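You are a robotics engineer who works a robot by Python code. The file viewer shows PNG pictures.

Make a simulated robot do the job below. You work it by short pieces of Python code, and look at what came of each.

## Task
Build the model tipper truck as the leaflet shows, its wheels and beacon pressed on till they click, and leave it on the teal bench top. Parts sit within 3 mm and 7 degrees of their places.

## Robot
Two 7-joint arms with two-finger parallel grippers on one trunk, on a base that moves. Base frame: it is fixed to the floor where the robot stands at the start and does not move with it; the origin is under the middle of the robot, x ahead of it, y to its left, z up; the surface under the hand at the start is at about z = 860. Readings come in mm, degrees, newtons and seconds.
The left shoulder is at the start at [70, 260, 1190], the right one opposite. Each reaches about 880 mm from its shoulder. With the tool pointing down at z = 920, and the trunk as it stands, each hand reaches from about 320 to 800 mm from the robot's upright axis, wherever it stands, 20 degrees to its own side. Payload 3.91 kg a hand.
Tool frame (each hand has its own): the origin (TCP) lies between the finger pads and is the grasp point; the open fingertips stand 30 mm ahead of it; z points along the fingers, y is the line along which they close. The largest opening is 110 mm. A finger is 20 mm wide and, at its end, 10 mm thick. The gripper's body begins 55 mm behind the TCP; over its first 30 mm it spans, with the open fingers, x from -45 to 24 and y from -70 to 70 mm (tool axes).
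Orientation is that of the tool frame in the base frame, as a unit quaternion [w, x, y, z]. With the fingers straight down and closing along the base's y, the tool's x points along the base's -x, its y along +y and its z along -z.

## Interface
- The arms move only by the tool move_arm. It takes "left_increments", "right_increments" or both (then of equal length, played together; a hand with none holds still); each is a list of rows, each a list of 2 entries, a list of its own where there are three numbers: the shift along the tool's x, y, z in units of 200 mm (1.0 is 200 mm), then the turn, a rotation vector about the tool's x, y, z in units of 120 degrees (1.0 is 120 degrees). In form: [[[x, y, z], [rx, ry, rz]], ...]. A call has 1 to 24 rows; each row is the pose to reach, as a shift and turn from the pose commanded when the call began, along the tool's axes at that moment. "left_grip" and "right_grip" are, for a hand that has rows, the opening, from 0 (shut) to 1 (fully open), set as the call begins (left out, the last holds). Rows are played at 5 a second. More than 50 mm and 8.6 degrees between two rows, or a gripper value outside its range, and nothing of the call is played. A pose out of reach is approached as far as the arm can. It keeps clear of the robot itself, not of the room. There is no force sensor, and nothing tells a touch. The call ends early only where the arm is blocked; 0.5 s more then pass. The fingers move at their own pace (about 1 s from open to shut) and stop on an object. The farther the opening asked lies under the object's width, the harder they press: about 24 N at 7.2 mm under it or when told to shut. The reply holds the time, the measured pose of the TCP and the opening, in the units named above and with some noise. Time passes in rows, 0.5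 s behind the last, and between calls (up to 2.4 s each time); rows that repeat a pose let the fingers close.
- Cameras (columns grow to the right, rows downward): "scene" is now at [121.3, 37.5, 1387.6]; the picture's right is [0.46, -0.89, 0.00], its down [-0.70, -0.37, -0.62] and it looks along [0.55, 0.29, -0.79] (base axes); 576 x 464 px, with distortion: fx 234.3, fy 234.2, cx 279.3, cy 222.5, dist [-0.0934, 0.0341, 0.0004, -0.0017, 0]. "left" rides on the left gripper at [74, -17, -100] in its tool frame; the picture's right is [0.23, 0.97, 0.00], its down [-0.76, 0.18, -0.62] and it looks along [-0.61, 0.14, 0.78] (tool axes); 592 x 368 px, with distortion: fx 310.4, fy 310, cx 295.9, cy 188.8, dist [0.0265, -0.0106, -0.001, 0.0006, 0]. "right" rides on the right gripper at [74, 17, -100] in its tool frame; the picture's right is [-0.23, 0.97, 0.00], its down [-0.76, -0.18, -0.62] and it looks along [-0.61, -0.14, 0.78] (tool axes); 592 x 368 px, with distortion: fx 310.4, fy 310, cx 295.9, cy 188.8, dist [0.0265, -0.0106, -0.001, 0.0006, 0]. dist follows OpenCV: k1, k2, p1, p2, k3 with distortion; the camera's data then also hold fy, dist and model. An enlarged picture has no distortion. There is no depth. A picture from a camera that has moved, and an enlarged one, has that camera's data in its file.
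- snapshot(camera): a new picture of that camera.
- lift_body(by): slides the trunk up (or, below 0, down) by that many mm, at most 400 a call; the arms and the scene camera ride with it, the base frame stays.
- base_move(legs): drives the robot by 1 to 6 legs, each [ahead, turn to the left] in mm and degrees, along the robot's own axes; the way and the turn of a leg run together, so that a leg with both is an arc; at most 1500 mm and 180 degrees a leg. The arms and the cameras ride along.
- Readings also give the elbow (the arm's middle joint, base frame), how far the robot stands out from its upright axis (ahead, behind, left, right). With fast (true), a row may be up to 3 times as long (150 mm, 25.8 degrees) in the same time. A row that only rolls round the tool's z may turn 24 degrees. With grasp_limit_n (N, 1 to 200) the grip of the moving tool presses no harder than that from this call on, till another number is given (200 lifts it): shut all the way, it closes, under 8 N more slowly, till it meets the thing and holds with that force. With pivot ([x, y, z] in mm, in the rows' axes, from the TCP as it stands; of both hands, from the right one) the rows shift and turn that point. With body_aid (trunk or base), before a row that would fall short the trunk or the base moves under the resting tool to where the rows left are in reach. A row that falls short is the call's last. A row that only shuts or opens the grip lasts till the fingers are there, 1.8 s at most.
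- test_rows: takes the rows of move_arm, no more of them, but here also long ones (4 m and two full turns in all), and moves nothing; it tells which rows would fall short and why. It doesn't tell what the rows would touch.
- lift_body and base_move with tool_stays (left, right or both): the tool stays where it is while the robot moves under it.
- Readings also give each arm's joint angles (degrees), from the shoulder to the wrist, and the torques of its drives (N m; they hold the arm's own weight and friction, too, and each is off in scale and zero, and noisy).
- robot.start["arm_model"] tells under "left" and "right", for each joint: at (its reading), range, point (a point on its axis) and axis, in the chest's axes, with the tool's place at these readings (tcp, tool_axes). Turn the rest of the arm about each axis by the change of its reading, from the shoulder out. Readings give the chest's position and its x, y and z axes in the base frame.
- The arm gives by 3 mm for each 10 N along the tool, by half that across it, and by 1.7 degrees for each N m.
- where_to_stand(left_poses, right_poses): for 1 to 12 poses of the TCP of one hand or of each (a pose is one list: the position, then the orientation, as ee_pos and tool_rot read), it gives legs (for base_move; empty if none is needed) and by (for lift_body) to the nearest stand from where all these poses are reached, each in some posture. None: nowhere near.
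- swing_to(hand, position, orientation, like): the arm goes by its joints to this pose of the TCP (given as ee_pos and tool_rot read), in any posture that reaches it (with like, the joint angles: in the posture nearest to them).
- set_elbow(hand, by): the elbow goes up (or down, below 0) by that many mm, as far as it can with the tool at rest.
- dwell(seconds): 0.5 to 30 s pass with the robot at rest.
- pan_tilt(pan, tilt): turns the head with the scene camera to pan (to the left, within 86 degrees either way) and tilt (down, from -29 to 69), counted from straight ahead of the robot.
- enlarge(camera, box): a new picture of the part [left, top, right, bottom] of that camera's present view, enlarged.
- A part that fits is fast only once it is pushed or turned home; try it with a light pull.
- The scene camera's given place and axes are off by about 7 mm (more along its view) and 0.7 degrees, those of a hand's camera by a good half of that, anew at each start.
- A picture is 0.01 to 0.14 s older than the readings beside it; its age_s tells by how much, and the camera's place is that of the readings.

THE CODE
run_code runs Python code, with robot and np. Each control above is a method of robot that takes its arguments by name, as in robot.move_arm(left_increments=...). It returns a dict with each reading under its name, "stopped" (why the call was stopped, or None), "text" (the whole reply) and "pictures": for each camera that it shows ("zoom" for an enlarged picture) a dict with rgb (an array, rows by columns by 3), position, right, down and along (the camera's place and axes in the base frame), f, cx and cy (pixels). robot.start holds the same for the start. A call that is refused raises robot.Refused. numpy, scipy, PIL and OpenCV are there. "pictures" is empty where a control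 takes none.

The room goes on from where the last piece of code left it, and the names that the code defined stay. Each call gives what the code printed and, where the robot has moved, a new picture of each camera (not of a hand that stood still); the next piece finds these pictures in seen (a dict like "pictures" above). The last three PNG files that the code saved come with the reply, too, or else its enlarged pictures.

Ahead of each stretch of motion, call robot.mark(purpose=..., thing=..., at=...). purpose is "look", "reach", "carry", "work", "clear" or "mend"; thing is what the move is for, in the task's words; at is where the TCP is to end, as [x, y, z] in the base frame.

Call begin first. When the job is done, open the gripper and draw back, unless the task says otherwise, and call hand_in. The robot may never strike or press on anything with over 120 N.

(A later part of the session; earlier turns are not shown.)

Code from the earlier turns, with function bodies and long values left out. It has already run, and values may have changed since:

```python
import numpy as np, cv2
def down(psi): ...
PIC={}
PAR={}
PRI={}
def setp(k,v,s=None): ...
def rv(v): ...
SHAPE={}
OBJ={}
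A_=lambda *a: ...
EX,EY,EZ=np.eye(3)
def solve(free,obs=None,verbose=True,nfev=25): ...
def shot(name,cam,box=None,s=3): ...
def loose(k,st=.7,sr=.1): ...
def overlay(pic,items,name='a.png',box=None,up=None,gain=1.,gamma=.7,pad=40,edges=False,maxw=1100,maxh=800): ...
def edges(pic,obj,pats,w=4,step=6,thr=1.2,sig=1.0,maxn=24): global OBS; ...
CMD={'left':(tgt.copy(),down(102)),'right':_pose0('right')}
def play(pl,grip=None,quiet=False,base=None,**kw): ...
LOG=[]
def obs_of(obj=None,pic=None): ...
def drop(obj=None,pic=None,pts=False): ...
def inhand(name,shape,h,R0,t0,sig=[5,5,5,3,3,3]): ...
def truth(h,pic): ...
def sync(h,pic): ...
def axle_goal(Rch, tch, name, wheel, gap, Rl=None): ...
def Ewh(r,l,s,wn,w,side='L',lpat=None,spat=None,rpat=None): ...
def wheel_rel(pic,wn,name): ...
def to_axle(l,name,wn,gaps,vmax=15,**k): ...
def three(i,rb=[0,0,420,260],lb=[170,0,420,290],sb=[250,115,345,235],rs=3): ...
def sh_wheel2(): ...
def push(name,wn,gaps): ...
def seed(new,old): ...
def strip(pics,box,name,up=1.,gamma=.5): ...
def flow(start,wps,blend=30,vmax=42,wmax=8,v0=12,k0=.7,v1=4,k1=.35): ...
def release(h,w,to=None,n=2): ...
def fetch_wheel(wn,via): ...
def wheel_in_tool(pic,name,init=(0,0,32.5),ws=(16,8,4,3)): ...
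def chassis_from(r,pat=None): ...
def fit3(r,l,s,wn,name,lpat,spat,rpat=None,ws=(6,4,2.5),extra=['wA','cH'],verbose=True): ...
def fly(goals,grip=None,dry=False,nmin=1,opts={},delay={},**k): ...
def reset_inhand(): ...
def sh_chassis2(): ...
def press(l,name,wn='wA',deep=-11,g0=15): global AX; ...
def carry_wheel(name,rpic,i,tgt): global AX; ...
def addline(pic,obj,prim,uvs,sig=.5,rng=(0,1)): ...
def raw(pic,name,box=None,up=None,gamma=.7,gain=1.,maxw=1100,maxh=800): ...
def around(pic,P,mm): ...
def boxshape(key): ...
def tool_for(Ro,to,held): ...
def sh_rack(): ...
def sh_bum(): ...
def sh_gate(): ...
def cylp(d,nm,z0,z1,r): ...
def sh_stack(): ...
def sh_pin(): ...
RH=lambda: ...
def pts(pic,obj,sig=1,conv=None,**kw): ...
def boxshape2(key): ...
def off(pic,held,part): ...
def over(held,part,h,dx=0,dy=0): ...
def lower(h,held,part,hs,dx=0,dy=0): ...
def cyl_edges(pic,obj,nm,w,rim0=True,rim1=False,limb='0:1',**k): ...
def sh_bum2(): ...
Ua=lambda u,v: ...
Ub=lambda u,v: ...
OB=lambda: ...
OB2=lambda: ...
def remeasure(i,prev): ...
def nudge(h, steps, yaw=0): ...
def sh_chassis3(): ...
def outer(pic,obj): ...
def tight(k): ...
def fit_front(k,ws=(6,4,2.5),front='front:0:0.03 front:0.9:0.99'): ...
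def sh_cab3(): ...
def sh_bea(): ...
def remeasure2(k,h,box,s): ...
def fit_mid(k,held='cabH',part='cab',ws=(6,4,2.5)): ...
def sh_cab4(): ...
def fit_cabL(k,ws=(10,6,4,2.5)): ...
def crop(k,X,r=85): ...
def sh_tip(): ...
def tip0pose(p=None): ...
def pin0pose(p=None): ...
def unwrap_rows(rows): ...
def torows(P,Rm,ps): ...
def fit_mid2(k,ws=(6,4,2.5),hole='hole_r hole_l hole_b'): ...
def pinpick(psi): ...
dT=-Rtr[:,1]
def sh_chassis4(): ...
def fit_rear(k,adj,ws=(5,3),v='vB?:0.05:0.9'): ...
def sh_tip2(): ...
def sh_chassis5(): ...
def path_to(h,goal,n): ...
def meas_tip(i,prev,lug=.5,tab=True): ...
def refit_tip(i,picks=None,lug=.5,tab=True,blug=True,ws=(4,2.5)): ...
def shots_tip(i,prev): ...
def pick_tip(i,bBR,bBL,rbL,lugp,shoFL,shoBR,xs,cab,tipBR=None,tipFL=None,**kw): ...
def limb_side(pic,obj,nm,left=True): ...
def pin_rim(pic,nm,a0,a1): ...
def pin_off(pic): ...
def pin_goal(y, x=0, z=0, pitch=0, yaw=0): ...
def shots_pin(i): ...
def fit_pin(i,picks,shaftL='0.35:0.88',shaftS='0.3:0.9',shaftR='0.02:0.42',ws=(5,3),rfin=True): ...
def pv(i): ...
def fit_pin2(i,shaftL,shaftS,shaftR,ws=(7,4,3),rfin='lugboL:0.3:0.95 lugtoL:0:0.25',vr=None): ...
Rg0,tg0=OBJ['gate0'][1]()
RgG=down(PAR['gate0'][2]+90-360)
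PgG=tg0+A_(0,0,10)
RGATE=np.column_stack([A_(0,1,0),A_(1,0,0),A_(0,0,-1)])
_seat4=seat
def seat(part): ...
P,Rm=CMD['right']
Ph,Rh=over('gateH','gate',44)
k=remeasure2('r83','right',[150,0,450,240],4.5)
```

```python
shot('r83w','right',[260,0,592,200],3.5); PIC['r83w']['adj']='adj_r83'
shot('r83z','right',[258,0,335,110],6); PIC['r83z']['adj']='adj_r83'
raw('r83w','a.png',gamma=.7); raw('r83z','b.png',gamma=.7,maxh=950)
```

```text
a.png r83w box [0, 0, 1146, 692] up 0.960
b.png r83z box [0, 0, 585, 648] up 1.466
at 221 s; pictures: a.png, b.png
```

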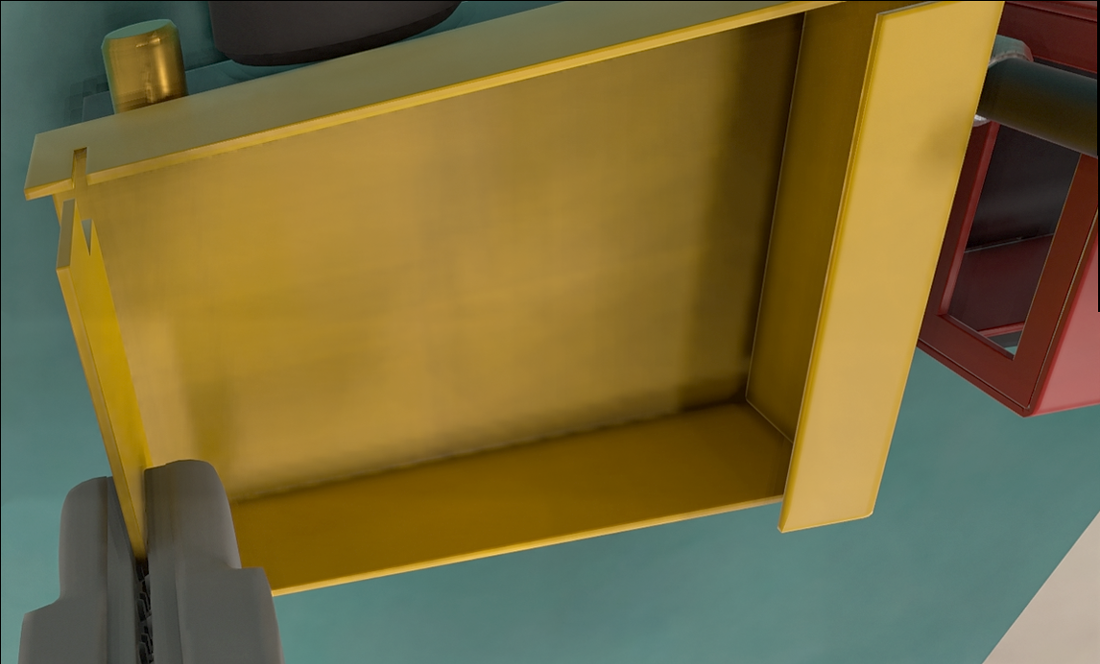

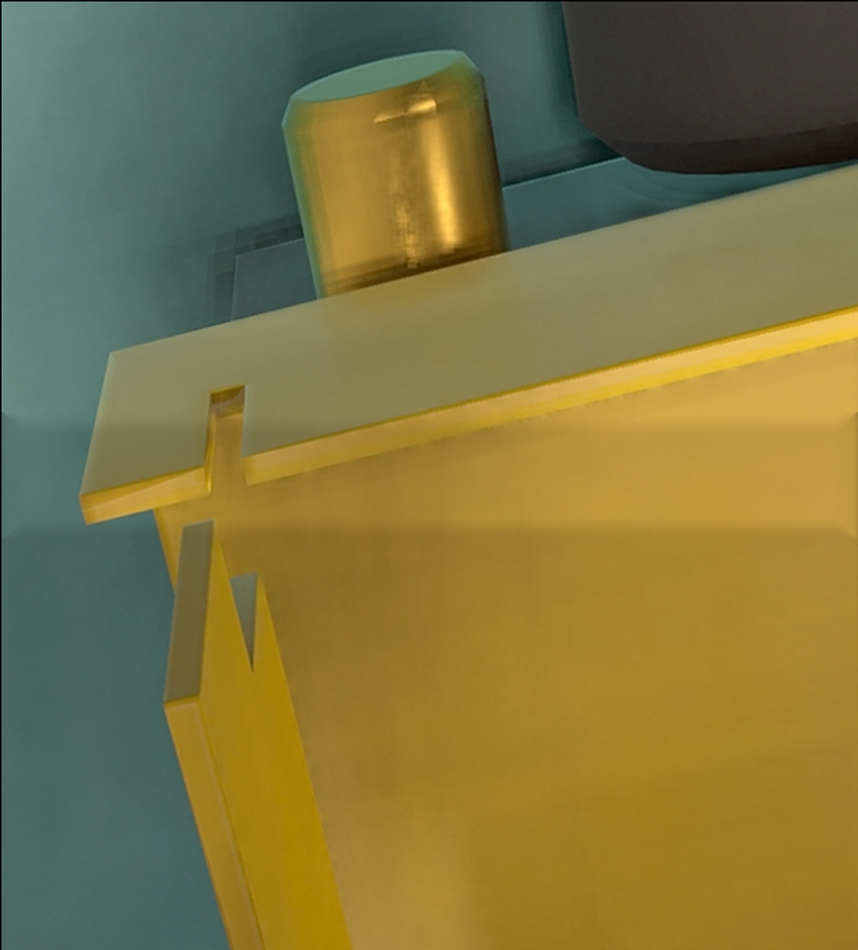

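```python
_sht2=SHAPE['tip']
def sh_tip3():
    d=_sht2(); xr,xf,Wd,z0,zs,zf,lx,lw=PAR['bd']; sx,sw,sz=PAR['bds']
    for s,n in [(1,'L'),(-1,'R')]:
        for e,m in [(1,'F'),(-1,'B')]:
            d['st'+m+n]=('p',A_(sx+e*sw/2,s*Wd/2,zs)); d['sb'+m+n]=('p',A_(sx+e*sw/2,s*Wd/2,sz)); d['ist'+m+n]=('p',A_(sx+e*sw/2,s*(Wd/2-1.4),zs))
    return d
SHAPE['tip']=sh_tip3
drop('gateH'); drop(pic='r83 r83w r83z s83')
pts('r83z','tipS',.7,rtL=(80,495),irtL=(86,524),stBL=(204,467),stFL=(246,458),sbBL=(210,392),sbFL=(245,385),istBL=(210,492),istFL=(249,485)); pts('r83z','tipS',3,rbL=(111,351))
pts('r83z','gateH',.7,tBL=(164,705),tFL=(200,698),sBL=(183,526),sFL=(213,520)); pts('r83z','gateH',2,bFL=(257,573))
pts('r83w','tipS',1,liprL=(877,14),liprR=(781,532),lipfR=(873,514),ifbR=(747,400))
pts('s83','gateH',.6,tFR=(82,172),tFL=(514,92),sFR=(91,263),sFL=(510,182)); pts('s83','gateH',1,bFR=(132,320),bFL=(475,252))
pts('s83','tipS',.6,rtR=(114,330),rtL=(472,261),liprR=(252,660),liprL=(637,577),ftL=(665,664),slottR=(124,355),slottL=(483,286))
PRI['gate']=(A_(94,24,79,42,1.4),A_(.3,.3,2,3,.07)); PRI['gateH']=(A_(0,0,10,0,0,0),A_(2,.2,2,.2,1,.2)); PRI['adj_s83']=(A_(0,0,0,.08,0,0),A_(4,4,4,.12,.12,.4))
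S='r83w r83z s83'; F=['adj_r83','adj_s83','gateH','gate','bds']
solve(F,obs_of(pic=S),False)
for w in (3,2):
    edges('r83w','tipS','topL:0.02:0.75 topR:0.15:0.8 lipB',w); edges('r83z','gateH','vBL topB:0.8:1',w)
    edges('s83','gateH','v[F]? wF?:0.1:0.8 botF',w*.7); edges('s83','tipS','lipB topL:0:0.8 topR:0:0.8 irear:0.1:0.85',w*.7)
    solve(F,obs_of(pic=S),w==2)
off('r83','gateH','gate')
setp('pinS',[0,35.3,0],[.2,2,.2]); OBJ['pinS']=('pin',lambda p=None:(seat('tip')[0]@np.column_stack([EX,-EZ,EY]),seat('tip')[1]+seat('tip')[0]@PAR['pinS']))
drop('pinS'); pts('r83z','pinS',1,top=(377,76)); solve(['pinS'],obs_of('pinS'))
overlay('r83z',{'gateH':'*','tipS':'top? itop? slot[fr]? vr?','pinS':'head* top'},'a.png',box=[0,0,585,648],maxh=950,edges=True)
overlay('s83',{'gateH':'*','tipS':'top? lip? *slot[fr]? irear'},'b.png',edges=True)
```

```text
adj_r83 [-0.37  1.8  -1.01  0.06  0.15 -0.14] +- [0.36 0.19 0.17 0.06 0.11 0.05]
adj_s83 [ 0.92  0.6  -1.11  0.09 -0.01 -0.09] +- [0.96 0.7  0.82 0.07 0.09 0.07]
gateH [ 0.22 -0.01  9.15  0.15  0.09 -0.02] +- [0.09 0.1  0.29 0.08 0.14 0.12]
gate [94.02 24.06 78.69 41.95  1.46] +- [0.16 0.19 0.35 0.26 0.04]
bds [-11.26   2.26  29.64] +- [0.06 0.07 0.28]
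med px {'r83z': 0.33, 'r83w': 0.16, 's83': 0.15}
gate off seat: fwd 0.81 left -0.44 up 45.00 | roll 0.16 pitch -0.07 yaw 0.29
pinS [ 0.5  35.85 -0.01] +- [0.09 0.09 0.2 ]
med px {'r83z': 0.71}
a.png r83z box [0, 0, 585, 648] up 1.466
b.png s83 box [29, 81, 396, 471] up 2.051
at 221 s; pictures: a.png, b.png
```

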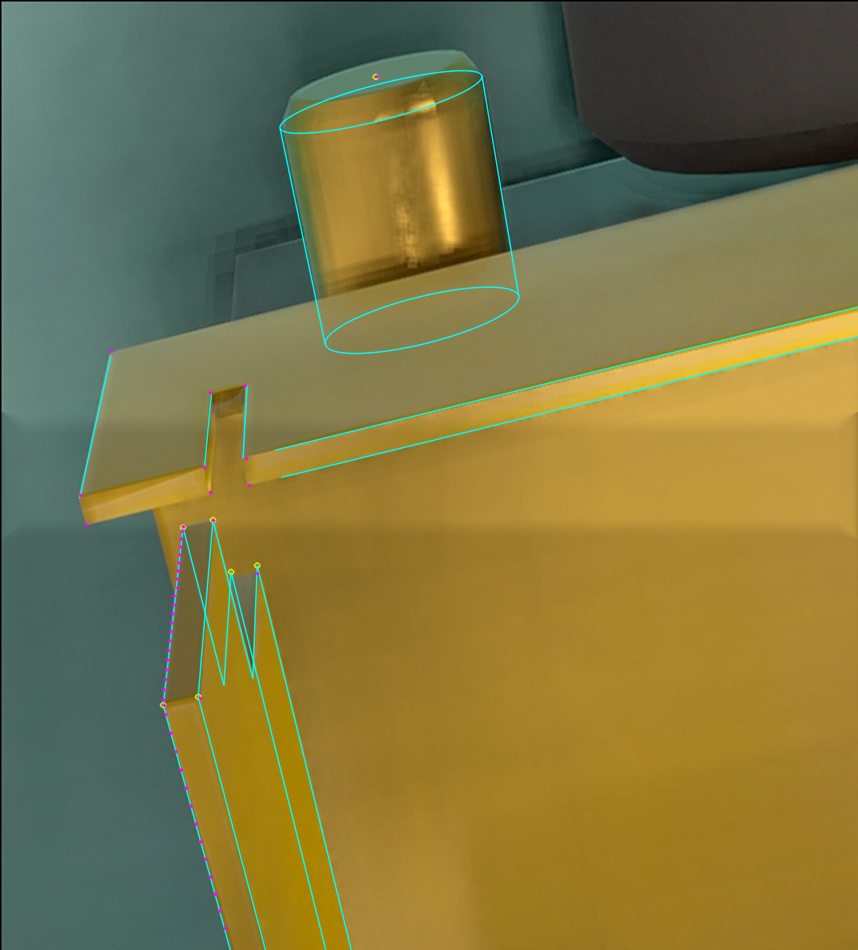

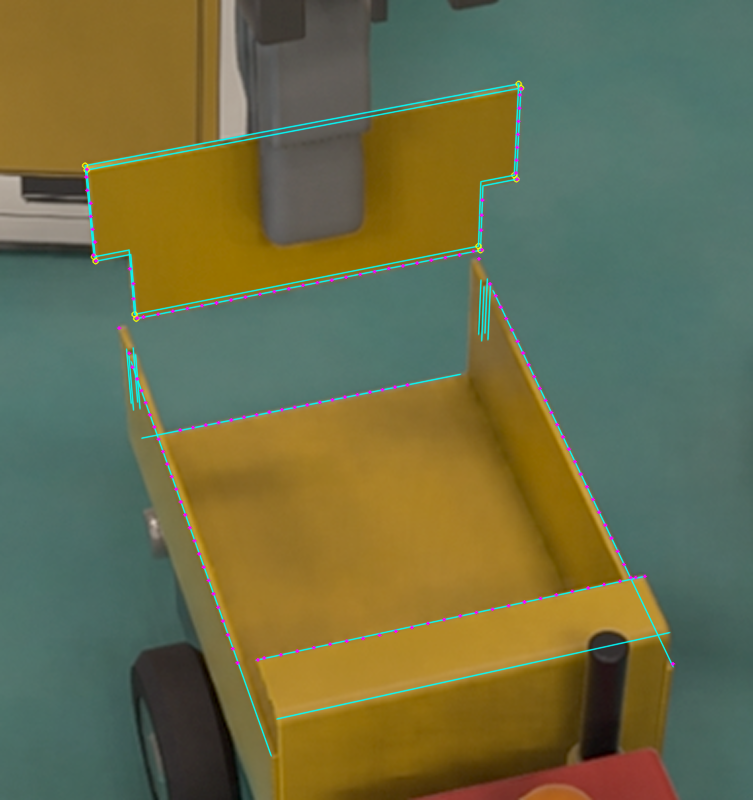

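```python
sync('right','r83')
hs=[43.5,41,38.5,36,33.5,30.5,27.5,24.8,22.6,21,19.9,19.2]
play({'right':[over('gateH','gate',z) for z in hs]},base=dict(CMD))
def shots_gate(i):
    k=remeasure2(f'r{i}','right',[260,0,592,200],3.5); PRI['adj_'+k]=(A_(0,0,0,.06,.15,-.14),A_(4,4,4,.15,.15,.4))
    shot(k+'z','right',[258,0,335,110],6); PIC[k+'z']['adj']='adj_'+k
    shot(f's{i}','scene',[245,140,320,215],6); loose(f's{i}',2,.2); PIC[f's{i}']['with_right']=k; PRI[f'adj_s{i}']=(A_(0,0,0,.08,0,-.09),A_(4,4,4,.1,.1,.3)); PAR[f'adj_s{i}'][:]=PAR['adj_s83']
    raw(k,'a.png',gamma=.7); raw(k+'z','b.png',gamma=.7,maxh=950); raw(f's{i}','c.png',box=[29,81,396,471],gamma=.7)
shots_gate(84)
```

```text
r83 true-cmd [-1.4  -0.01 -0.23] [-0.17  0.16  0.26] true-ee [ 0.41 -1.06  0.77]
right [628.1 365.3 996. ] z [-0.002, -0.003, -1.0] psi -60.8 w 0.5 q [108, -16, -126, 47, -71, 40, 48] el [462, 180, 1285]
  miss right [-0.17  0.27 -1.07] [-0.22  0.01  0.16] tq [23.08, 3.91, 7.33, -5.45, -0.15, -0.1, 0.08]
a.png r84 box [0, 0, 1146, 692] up 0.960
b.png r84z box [0, 0, 585, 648] up 1.466
c.png s84 box [29, 81, 396, 471] up 2.051
at 224 s; pictures: scene, right, a.png, b.png, c.png
```

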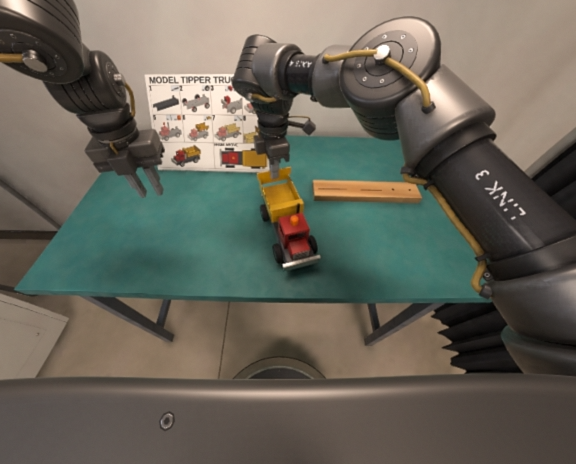

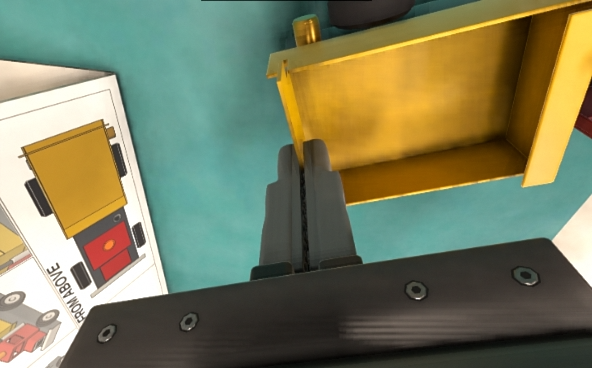

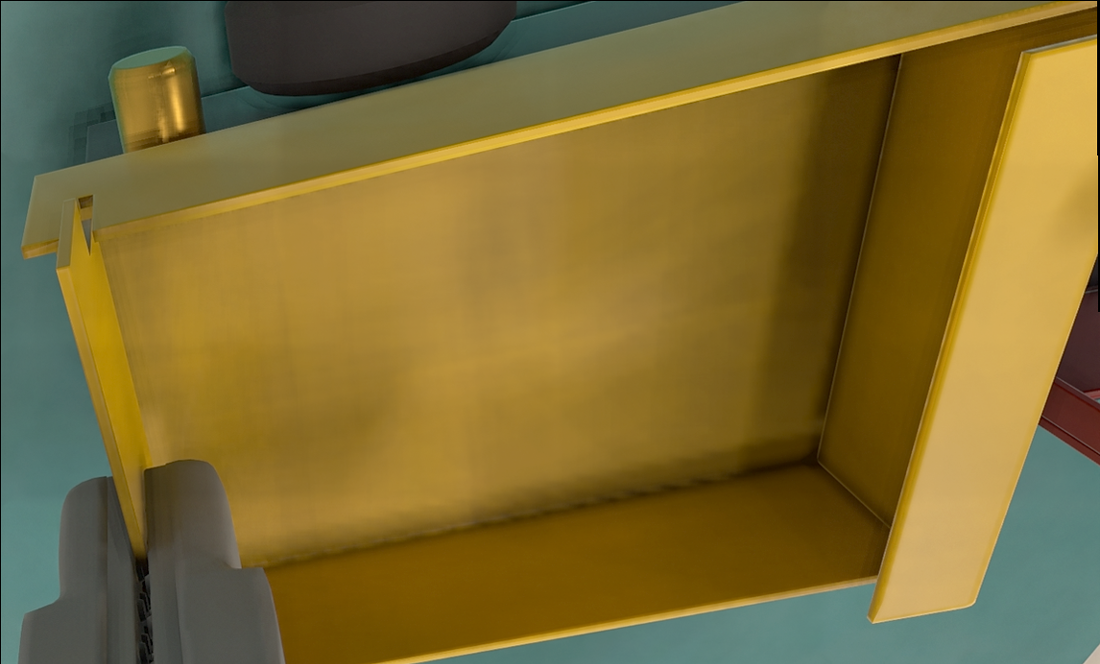

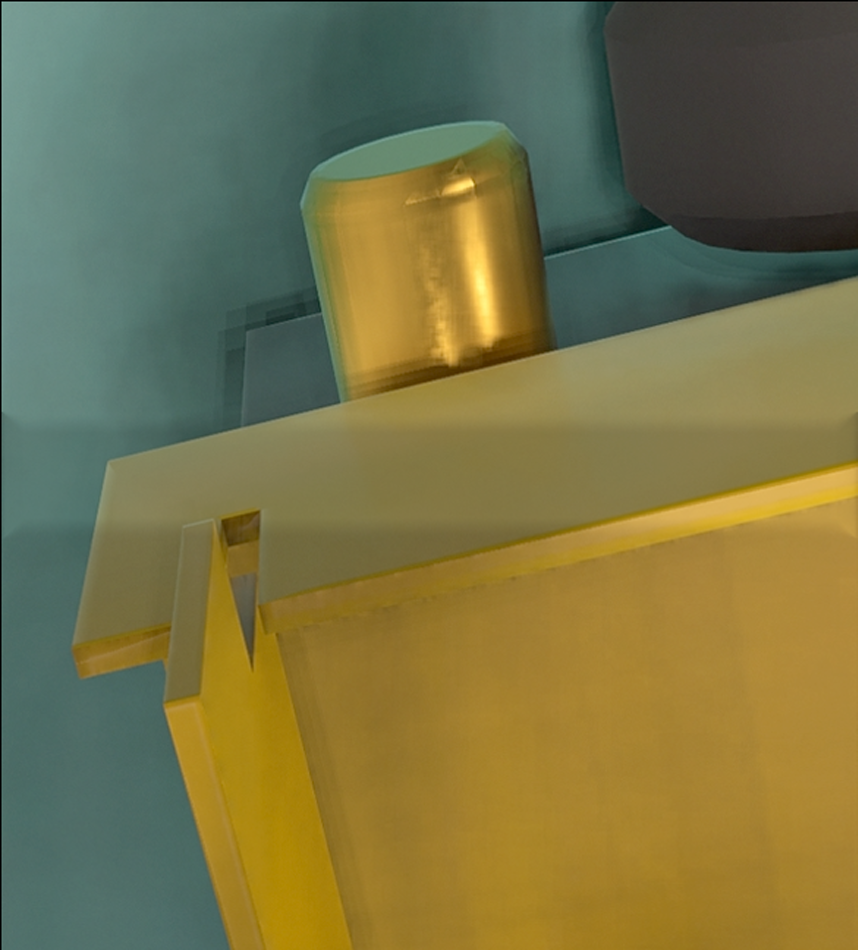

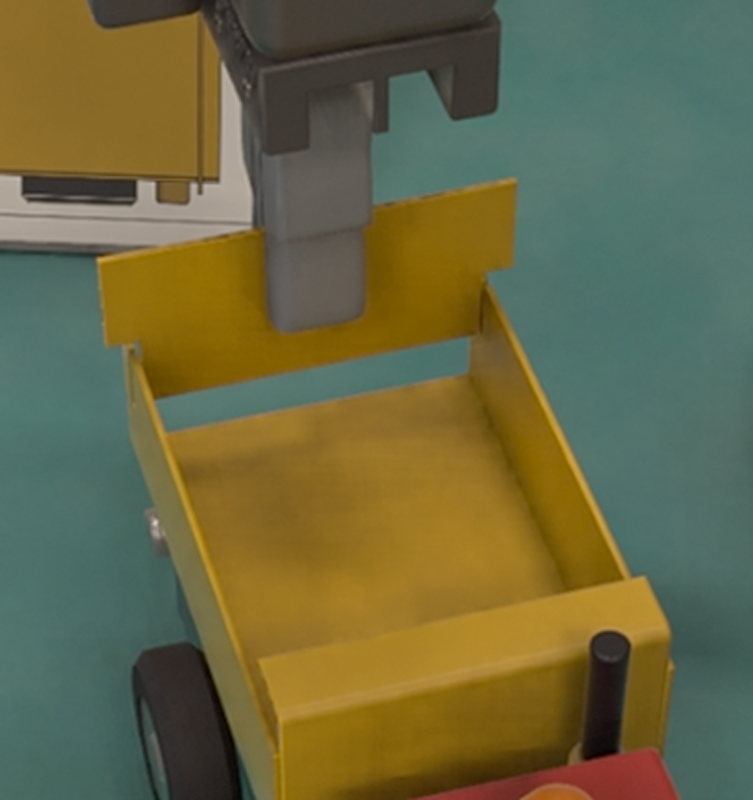

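```python
def fit_gate(i,pz,pw,ps,pg,low=True):
    k,kz,ks=f'r{i}',f'r{i}z',f's{i}'; S=f'{k} {kz} {ks}'; drop(pic=S); F=['adj_'+k,'adj_'+ks,'gateH']; PRI['gateH']=(PAR['gateH'].copy(),A_(.1,.05,.1,.05,.15,.05))
    pts(kz,'tipS',.7,**pz); pts(kz,'gateH',.7,tBL=(164,705),tFL=(200,698),sBL=(183,526),sFL=(213,520)); pts(k,'tipS',1,**pw); pts(ks,'tipS',.6,**ps); pts(ks,'gateH',.6,**pg)
    solve(F,obs_of(pic=S),False)
    for w in (3,2):
        edges(k,'tipS','topL:0.05:0.75 topR:0.17:0.8 lipB',w); edges(kz,'gateH','topB:0.8:0.98',w)
        edges(ks,'gateH','v[F]?:0.05:0.8'+(' botF:0.1:0.9' if low else ''),w*.7); edges(ks,'tipS','lipB topL:0.05:0.8 topR:0.15:0.8'+(' irear:0.1:0.85' if low else ''),w*.7)
        solve(F,obs_of(pic=S),False)
    d=off(k,'gateH','gate'); Ro,to=OBJ['gateH'][1](PIC[k]); Rs,ts=seat('gate')
    print('ears',[ (Rs.T@(to+Ro@A_(0,s*41,-PAR['gate'][1])-ts)-A_(0,s*41,-PAR['gate'][1])).round(2) for s in (1,-1)],PAR['adj_'+k],PAR['gateH'])
    overlay(kz,{'gateH':'*','tipS':'top? itop? slot[fr]? vr?'},'a.png',box=[0,250,400,648],maxh=700,edges=True)
    overlay(ks,{'gateH':'*','tipS':'top? lip? *slot[fr]? irear'},'b.png',edges=True,maxh=700); return d
d=fit_gate(84,dict(rtL=(72,646),irtL=(80,679),stFL=(259,604),sbFL=(262,510),istFL=(265,634)),dict(liprL=(1022,53),liprR=(872,624),lipfR=(974,604),ifbR=(818,462)),dict(liprR=(259,659),liprL=(645,576),ftL=(674,663)),dict(tFR=(98,260),tFL=(517,182),sFR=(107,347),sFL=(513,266)))
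```

```text
gate off seat: fwd -0.26 left 0.07 up 19.63 | roll 0.27 pitch 0.02 yaw 0.23
ears [array([-0.43,  0.19, 19.83]), array([-0.1 ,  0.19, 19.43])] [ 1.    1.95 -0.92  0.12  0.06 -0.13] [ 0.19 -0.    9.16  0.14  0.12 -0.01]
a.png r84z box [0, 250, 400, 648] up 1.759
b.png s84 box [35, 126, 397, 471] up 2.029
at 224 s; pictures: a.png, b.png
```

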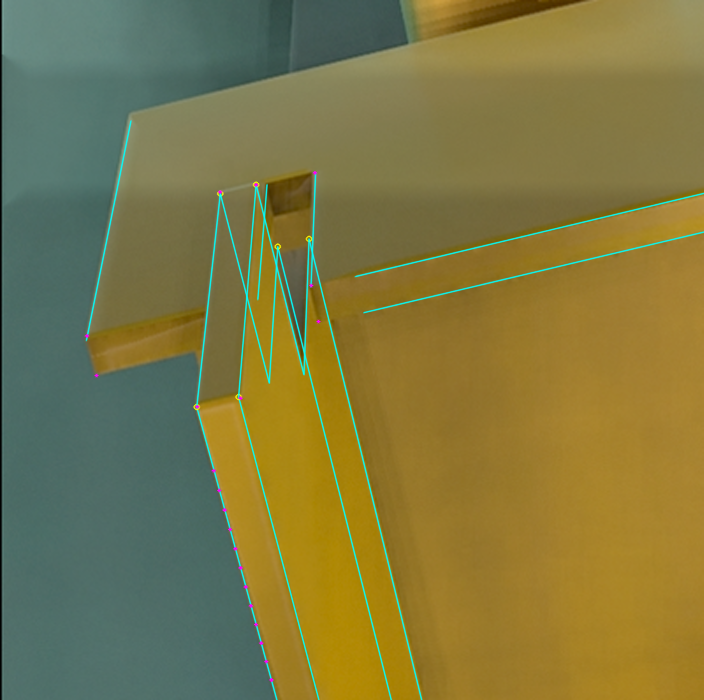

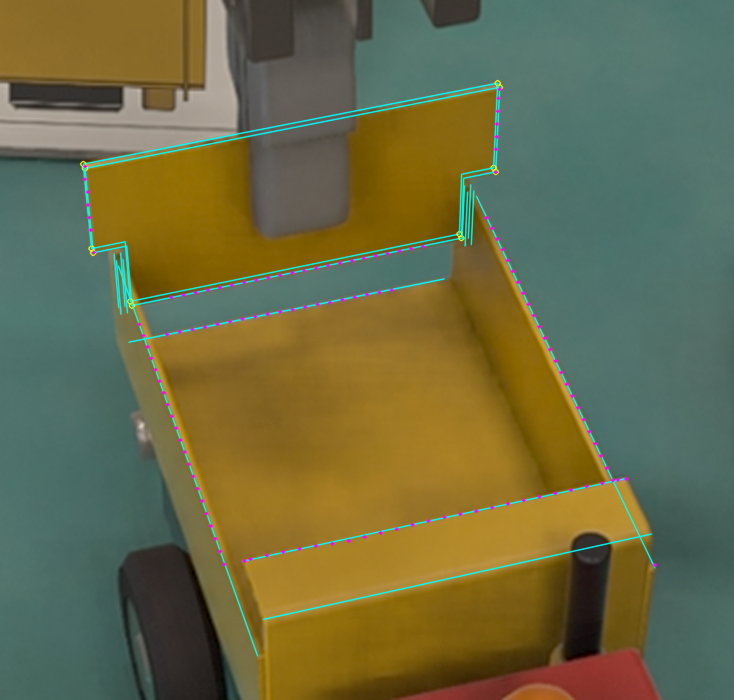

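```python
nudge('right',[(0.15,0,-0.8),(0.25,0,-1.7),(0.25,0,-2.6),(0.25,0,-3.5),(0.25,0,-4.3)],yaw=-0.15)
shots_gate(85)
```

```text
right [626.4 367.5 993.9] z [-0.002, 0.004, -1.0] psi -61.3 w 0.5 q [108, -16, -125, 48, -71, 39, 49] el [461, 177, 1283]
  miss right [-1.65  2.59  1.13] [ 0.19  0.04 -0.2 ] tq [21.91, 2.94, 6.8, -5.47, -0.03, 0.07, 0.19]
a.png r85 box [0, 0, 1146, 692] up 0.960
b.png r85z box [0, 0, 585, 648] up 1.466
c.png s85 box [29, 81, 396, 471] up 2.051
at 225 s; pictures: scene, a.png, b.png, c.png
```

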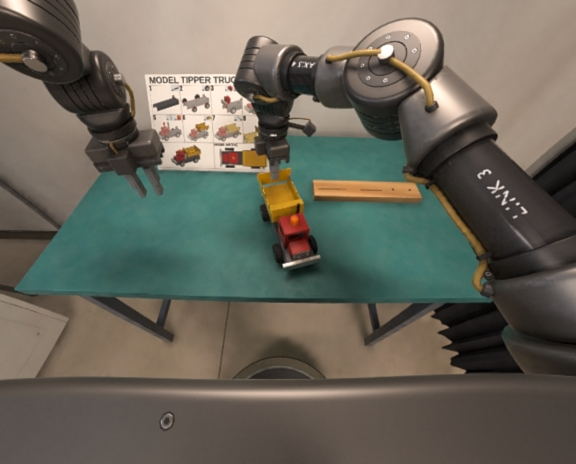

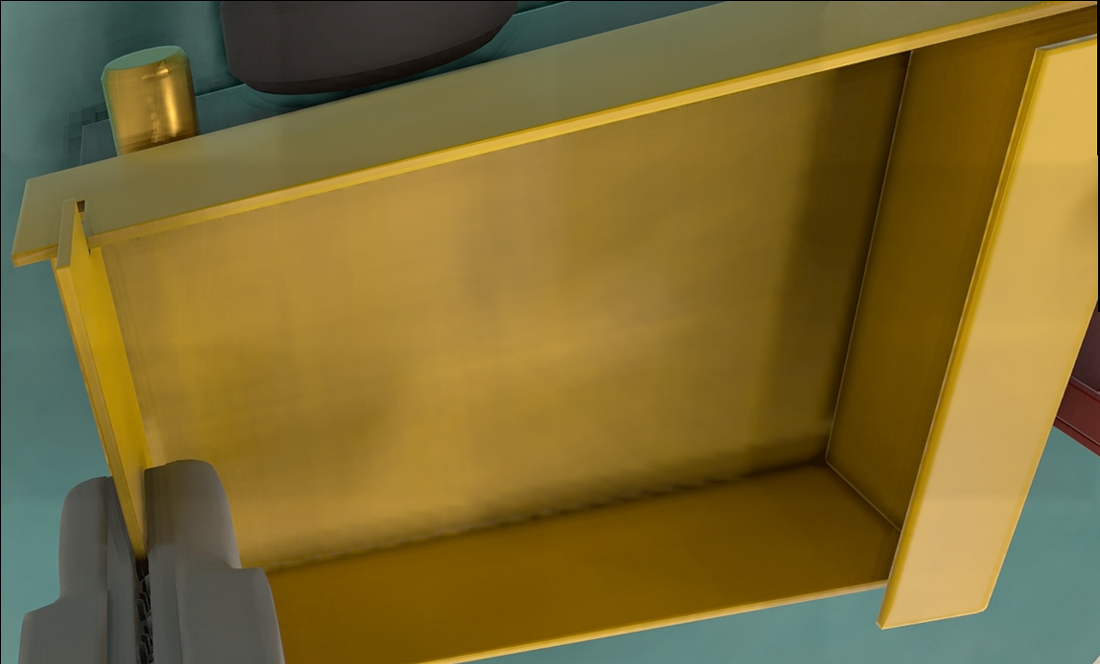

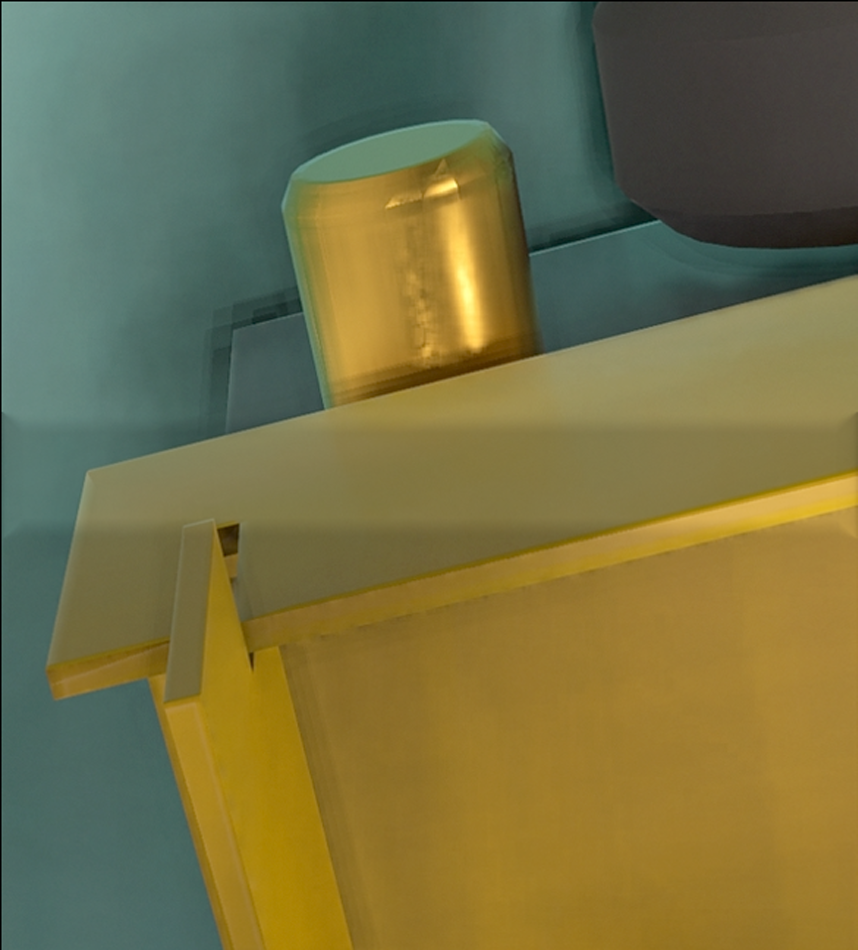

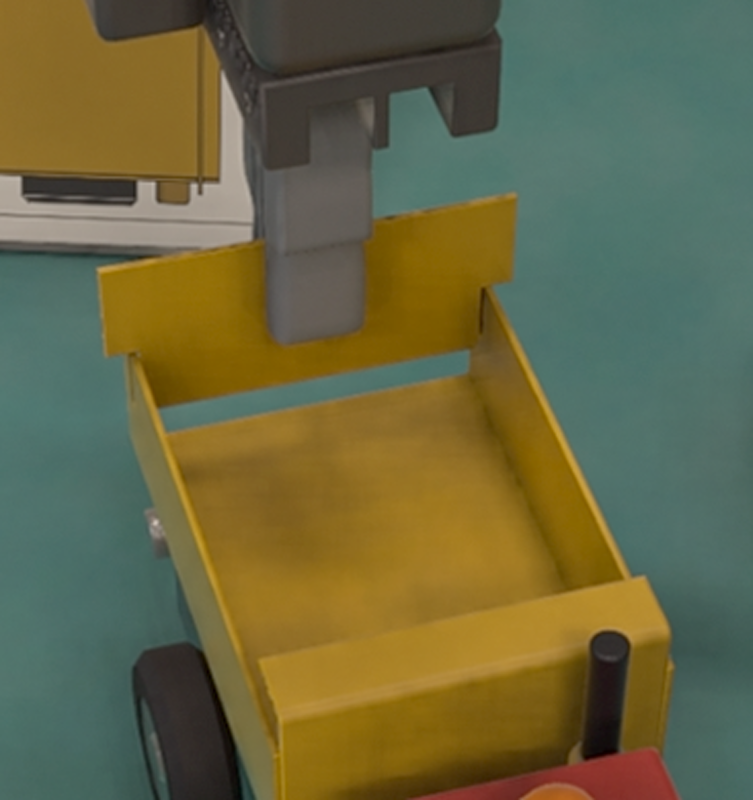

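```python
d=fit_gate(85,dict(rtL=(47,667),irtL=(55,700),sbFL=(241,523)),dict(liprL=(1038,49),liprR=(881,629),lipfR=(986,609),ifbR=(826,459)),dict(liprR=(259,659),liprL=(645,576),ftL=(674,663)),dict(tFR=(98,270),tFL=(517,196),sFR=(107,357),sFL=(513,280)))
```

```text
gate off seat: fwd 0.48 left -0.06 up 16.77 | roll -0.17 pitch 0.19 yaw -0.29
ears [array([ 0.6 , -0.13, 16.65]), array([ 0.19, -0.13, 16.89])] [-0.21  1.08  0.43 -0.01  0.1  -0.26] [0.19 0.04 9.17 0.17 0.14 0.02]
a.png r85z box [0, 250, 400, 648] up 1.759
b.png s85 box [35, 133, 397, 471] up 2.071
at 225 s; pictures: a.png, b.png
```

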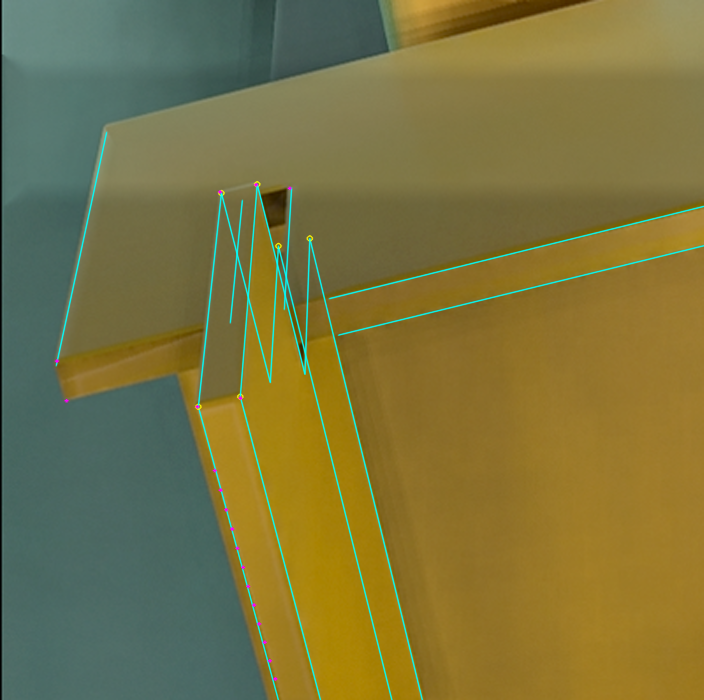

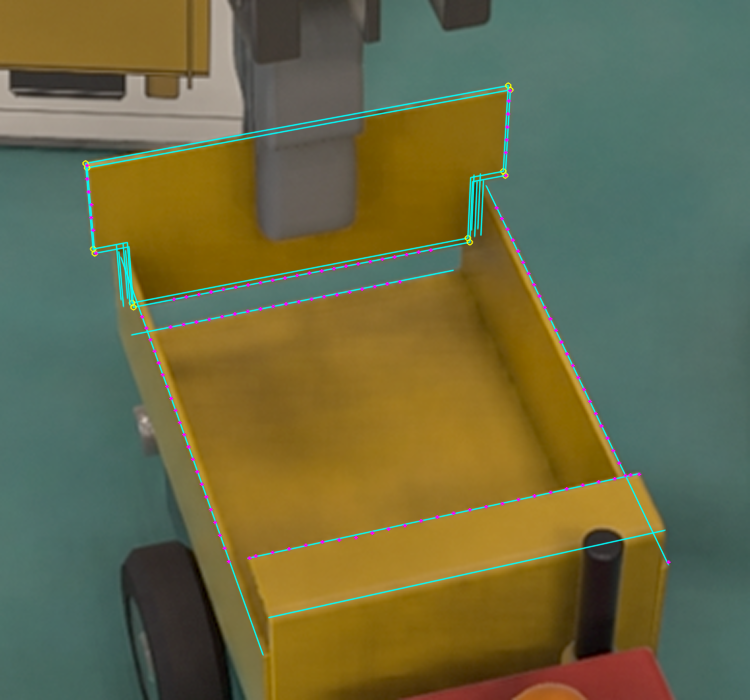

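```python
nudge('right',[(-0.1,0,1.0),(-0.3,0,1.7),(-0.45,0,1.6),(-0.45,0,0.9),(-0.45,0,0.2),(-0.45,0,-0.3)],yaw=0.15)
shots_gate(86)
```

```text
right [627.  366.7 993.7] z [0.001, -0.003, -1.0] psi -60.8 w 0.5 q [108, -16, -125, 48, -70, 39, 48] el [461, 178, 1283]
  miss right [-1.44  1.57  1.23] [-0.18 -0.14  0.22] tq [21.23, 3.59, 7.99, -5.74, -0.27, 0.08, 0.13]
a.png r86 box [0, 0, 1146, 692] up 0.960
b.png r86z box [0, 0, 585, 648] up 1.466
c.png s86 box [29, 81, 396, 471] up 2.051
at 226 s; pictures: scene, a.png, b.png, c.png
```

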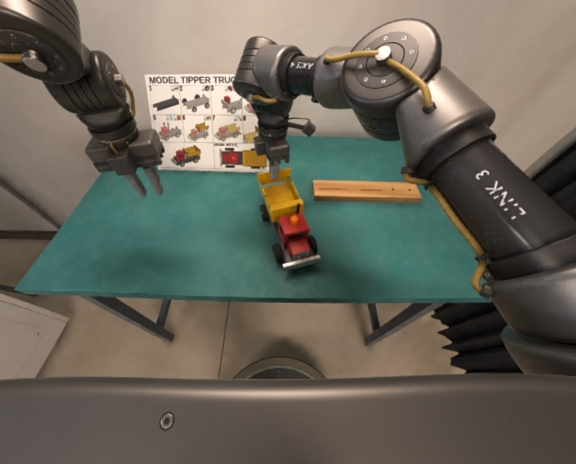

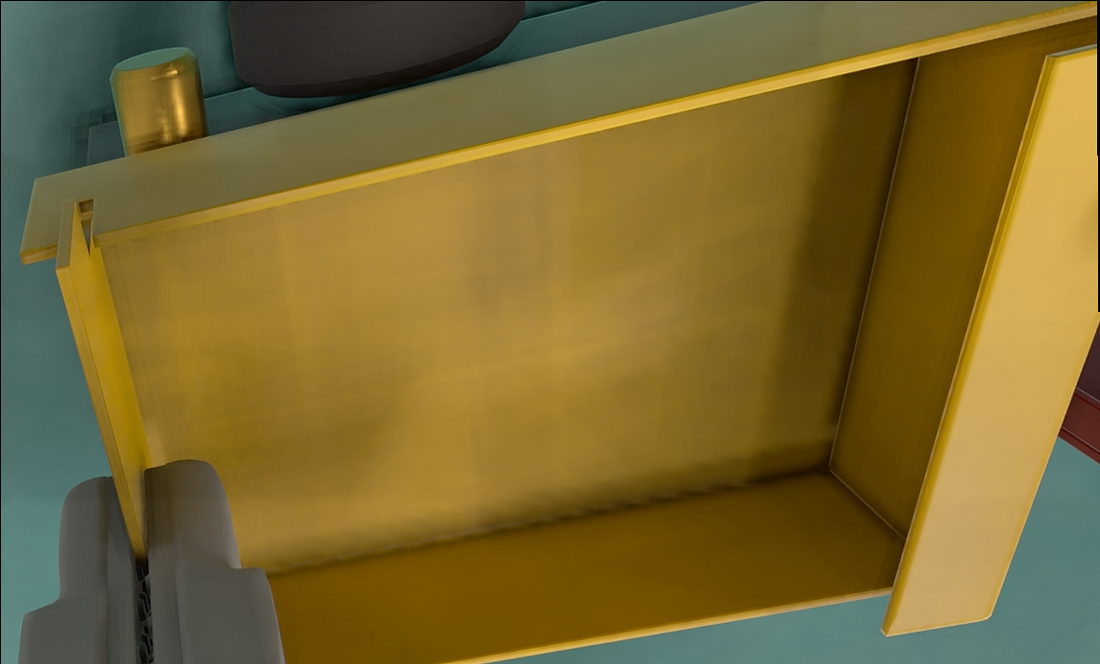

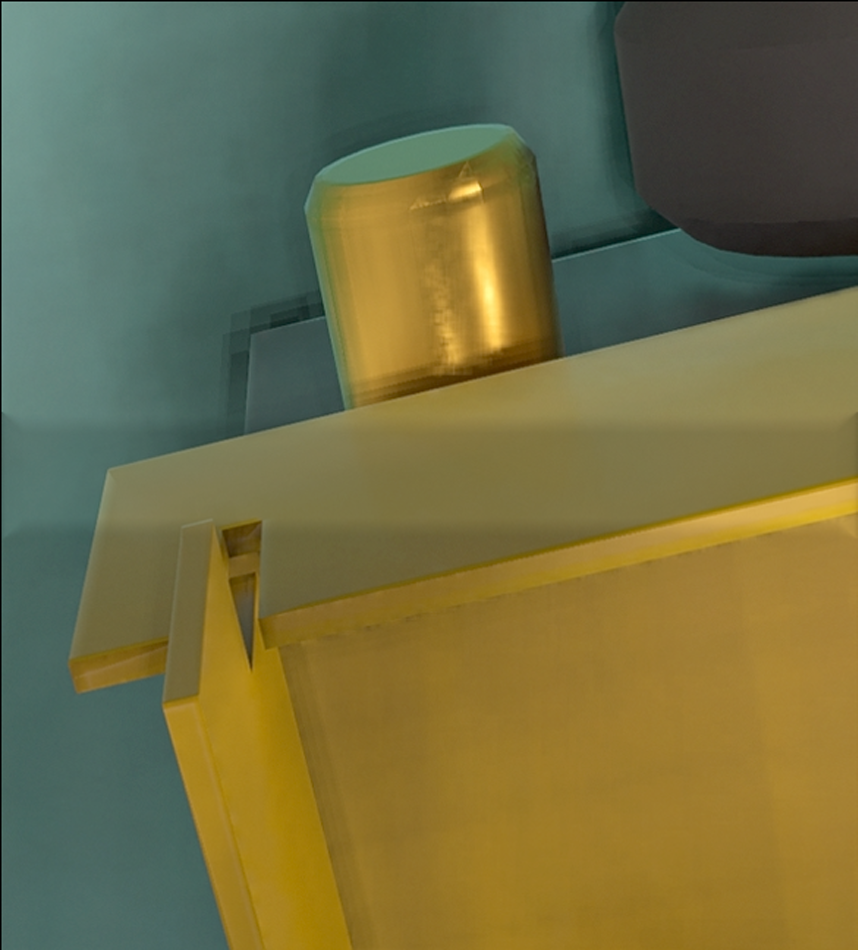

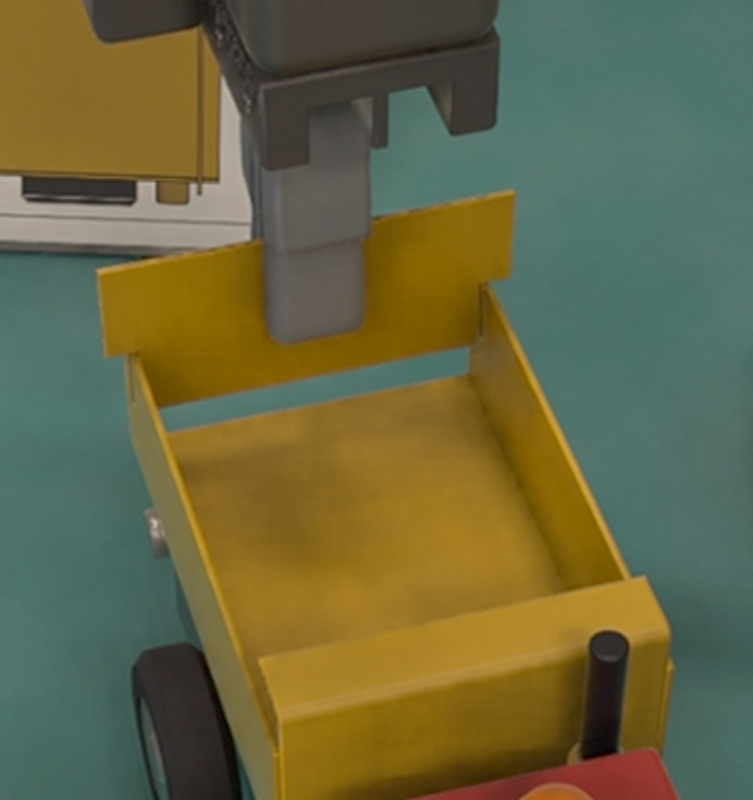

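```python
d=fit_gate(86,dict(rtL=(68,660),irtL=(76,693),sbFL=(263,520),stFL=(260,617),istFL=(266,648)),dict(liprL=(1046,57),liprR=(884,636),lipfR=(991,617),ifbR=(830,469)),dict(liprR=(259,659),liprL=(645,576),ftL=(674,663)),dict(tFR=(98,271),tFL=(514,192),sFR=(107,358),sFL=(511,276)))
print([(l['right_joint angles'],l['right_joint torques']) for l in LOG[-3:]])
```

```text
gate off seat: fwd -0.28 left -0.25 up 16.50 | roll 0.30 pitch 0.17 yaw 0.33
ears [array([-0.58, -0.12, 16.72]), array([-0.12, -0.12, 16.29])] [ 0.43  2.26 -0.28  0.13  0.1  -0.2 ] [ 0.2  -0.02  9.12  0.15  0.16 -0.  ]
a.png r86z box [0, 250, 400, 648] up 1.759
b.png s86 box [35, 131, 397, 471] up 2.059
[([108.2, -16.4, -125.9, 47.0, -70.7, 40.4, 48.3], [23.08, 3.91, 7.33, -5.45, -0.15, -0.1, 0.08]), ([107.8, -15.8, -124.9, 47.8, -70.6, 39.2, 49.1], [21.91, 2.94, 6.8, -5.47, -0.03, 0.07, 0.19]), ([107.8, -16.0, -125.4, 47.5, -70.5, 39.4, 48.5], [21.23, 3.59, 7.99, -5.74, -0.27, 0.08, 0.13])]
at 226 s; pictures: a.png, b.png
```

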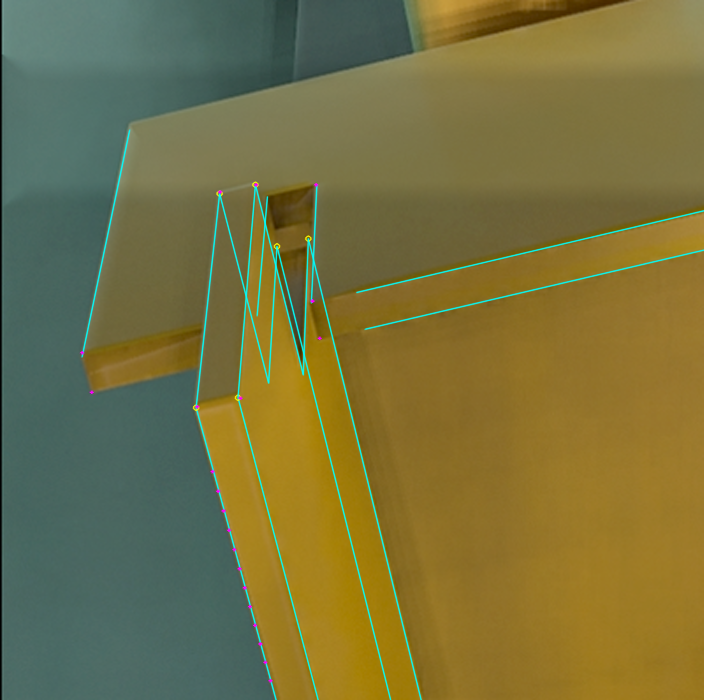

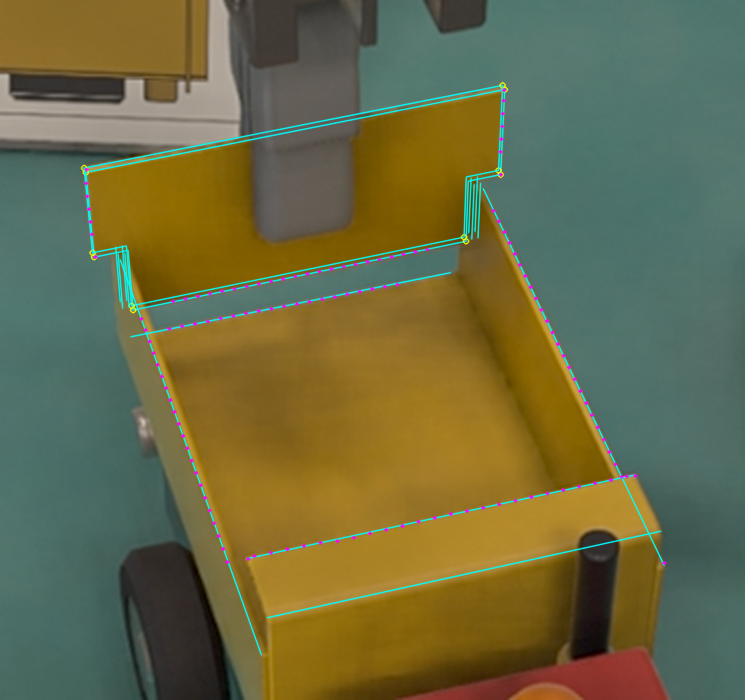

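```python
P,Rm=CMD['right']; Rs,ts=seat('gate'); C0=P+A_(0,0,-(9.15+24))
def gp(roll,yaw,dx,dz):
    E=Rs@rv(A_(roll,0,yaw))@Rs.T; return C0+Rs@A_(dx,0,dz)+E@(P-C0),E@Rm
play({'right':[gp(.4,0,0,-0.1),gp(.7,-.15,.11,-0.3),gp(.7,-.35,.25,-0.4),gp(.7,-.5,.36,-0.5),gp(.6,-.55,.4,-0.6)]},base=dict(CMD))
shots_gate(87)
```

```text
right [628.1 365.5 990.7] z [0.007, -0.009, -1.0] psi -61.7 w 0.5 q [108, -16, -126, 47, -71, 39, 49] el [461, 180, 1280]
  miss right [ 0.17  0.26 -1.16] [ 0.01 -0.19 -0.15] tq [23.22, 3.56, 8.05, -6.25, 0.1, -0.14, 0.15]
a.png r87 box [0, 0, 1146, 692] up 0.960
b.png r87z box [0, 0, 585, 648] up 1.466
c.png s87 box [29, 81, 396, 471] up 2.051
at 228 s; pictures: scene, a.png, b.png, c.png
```

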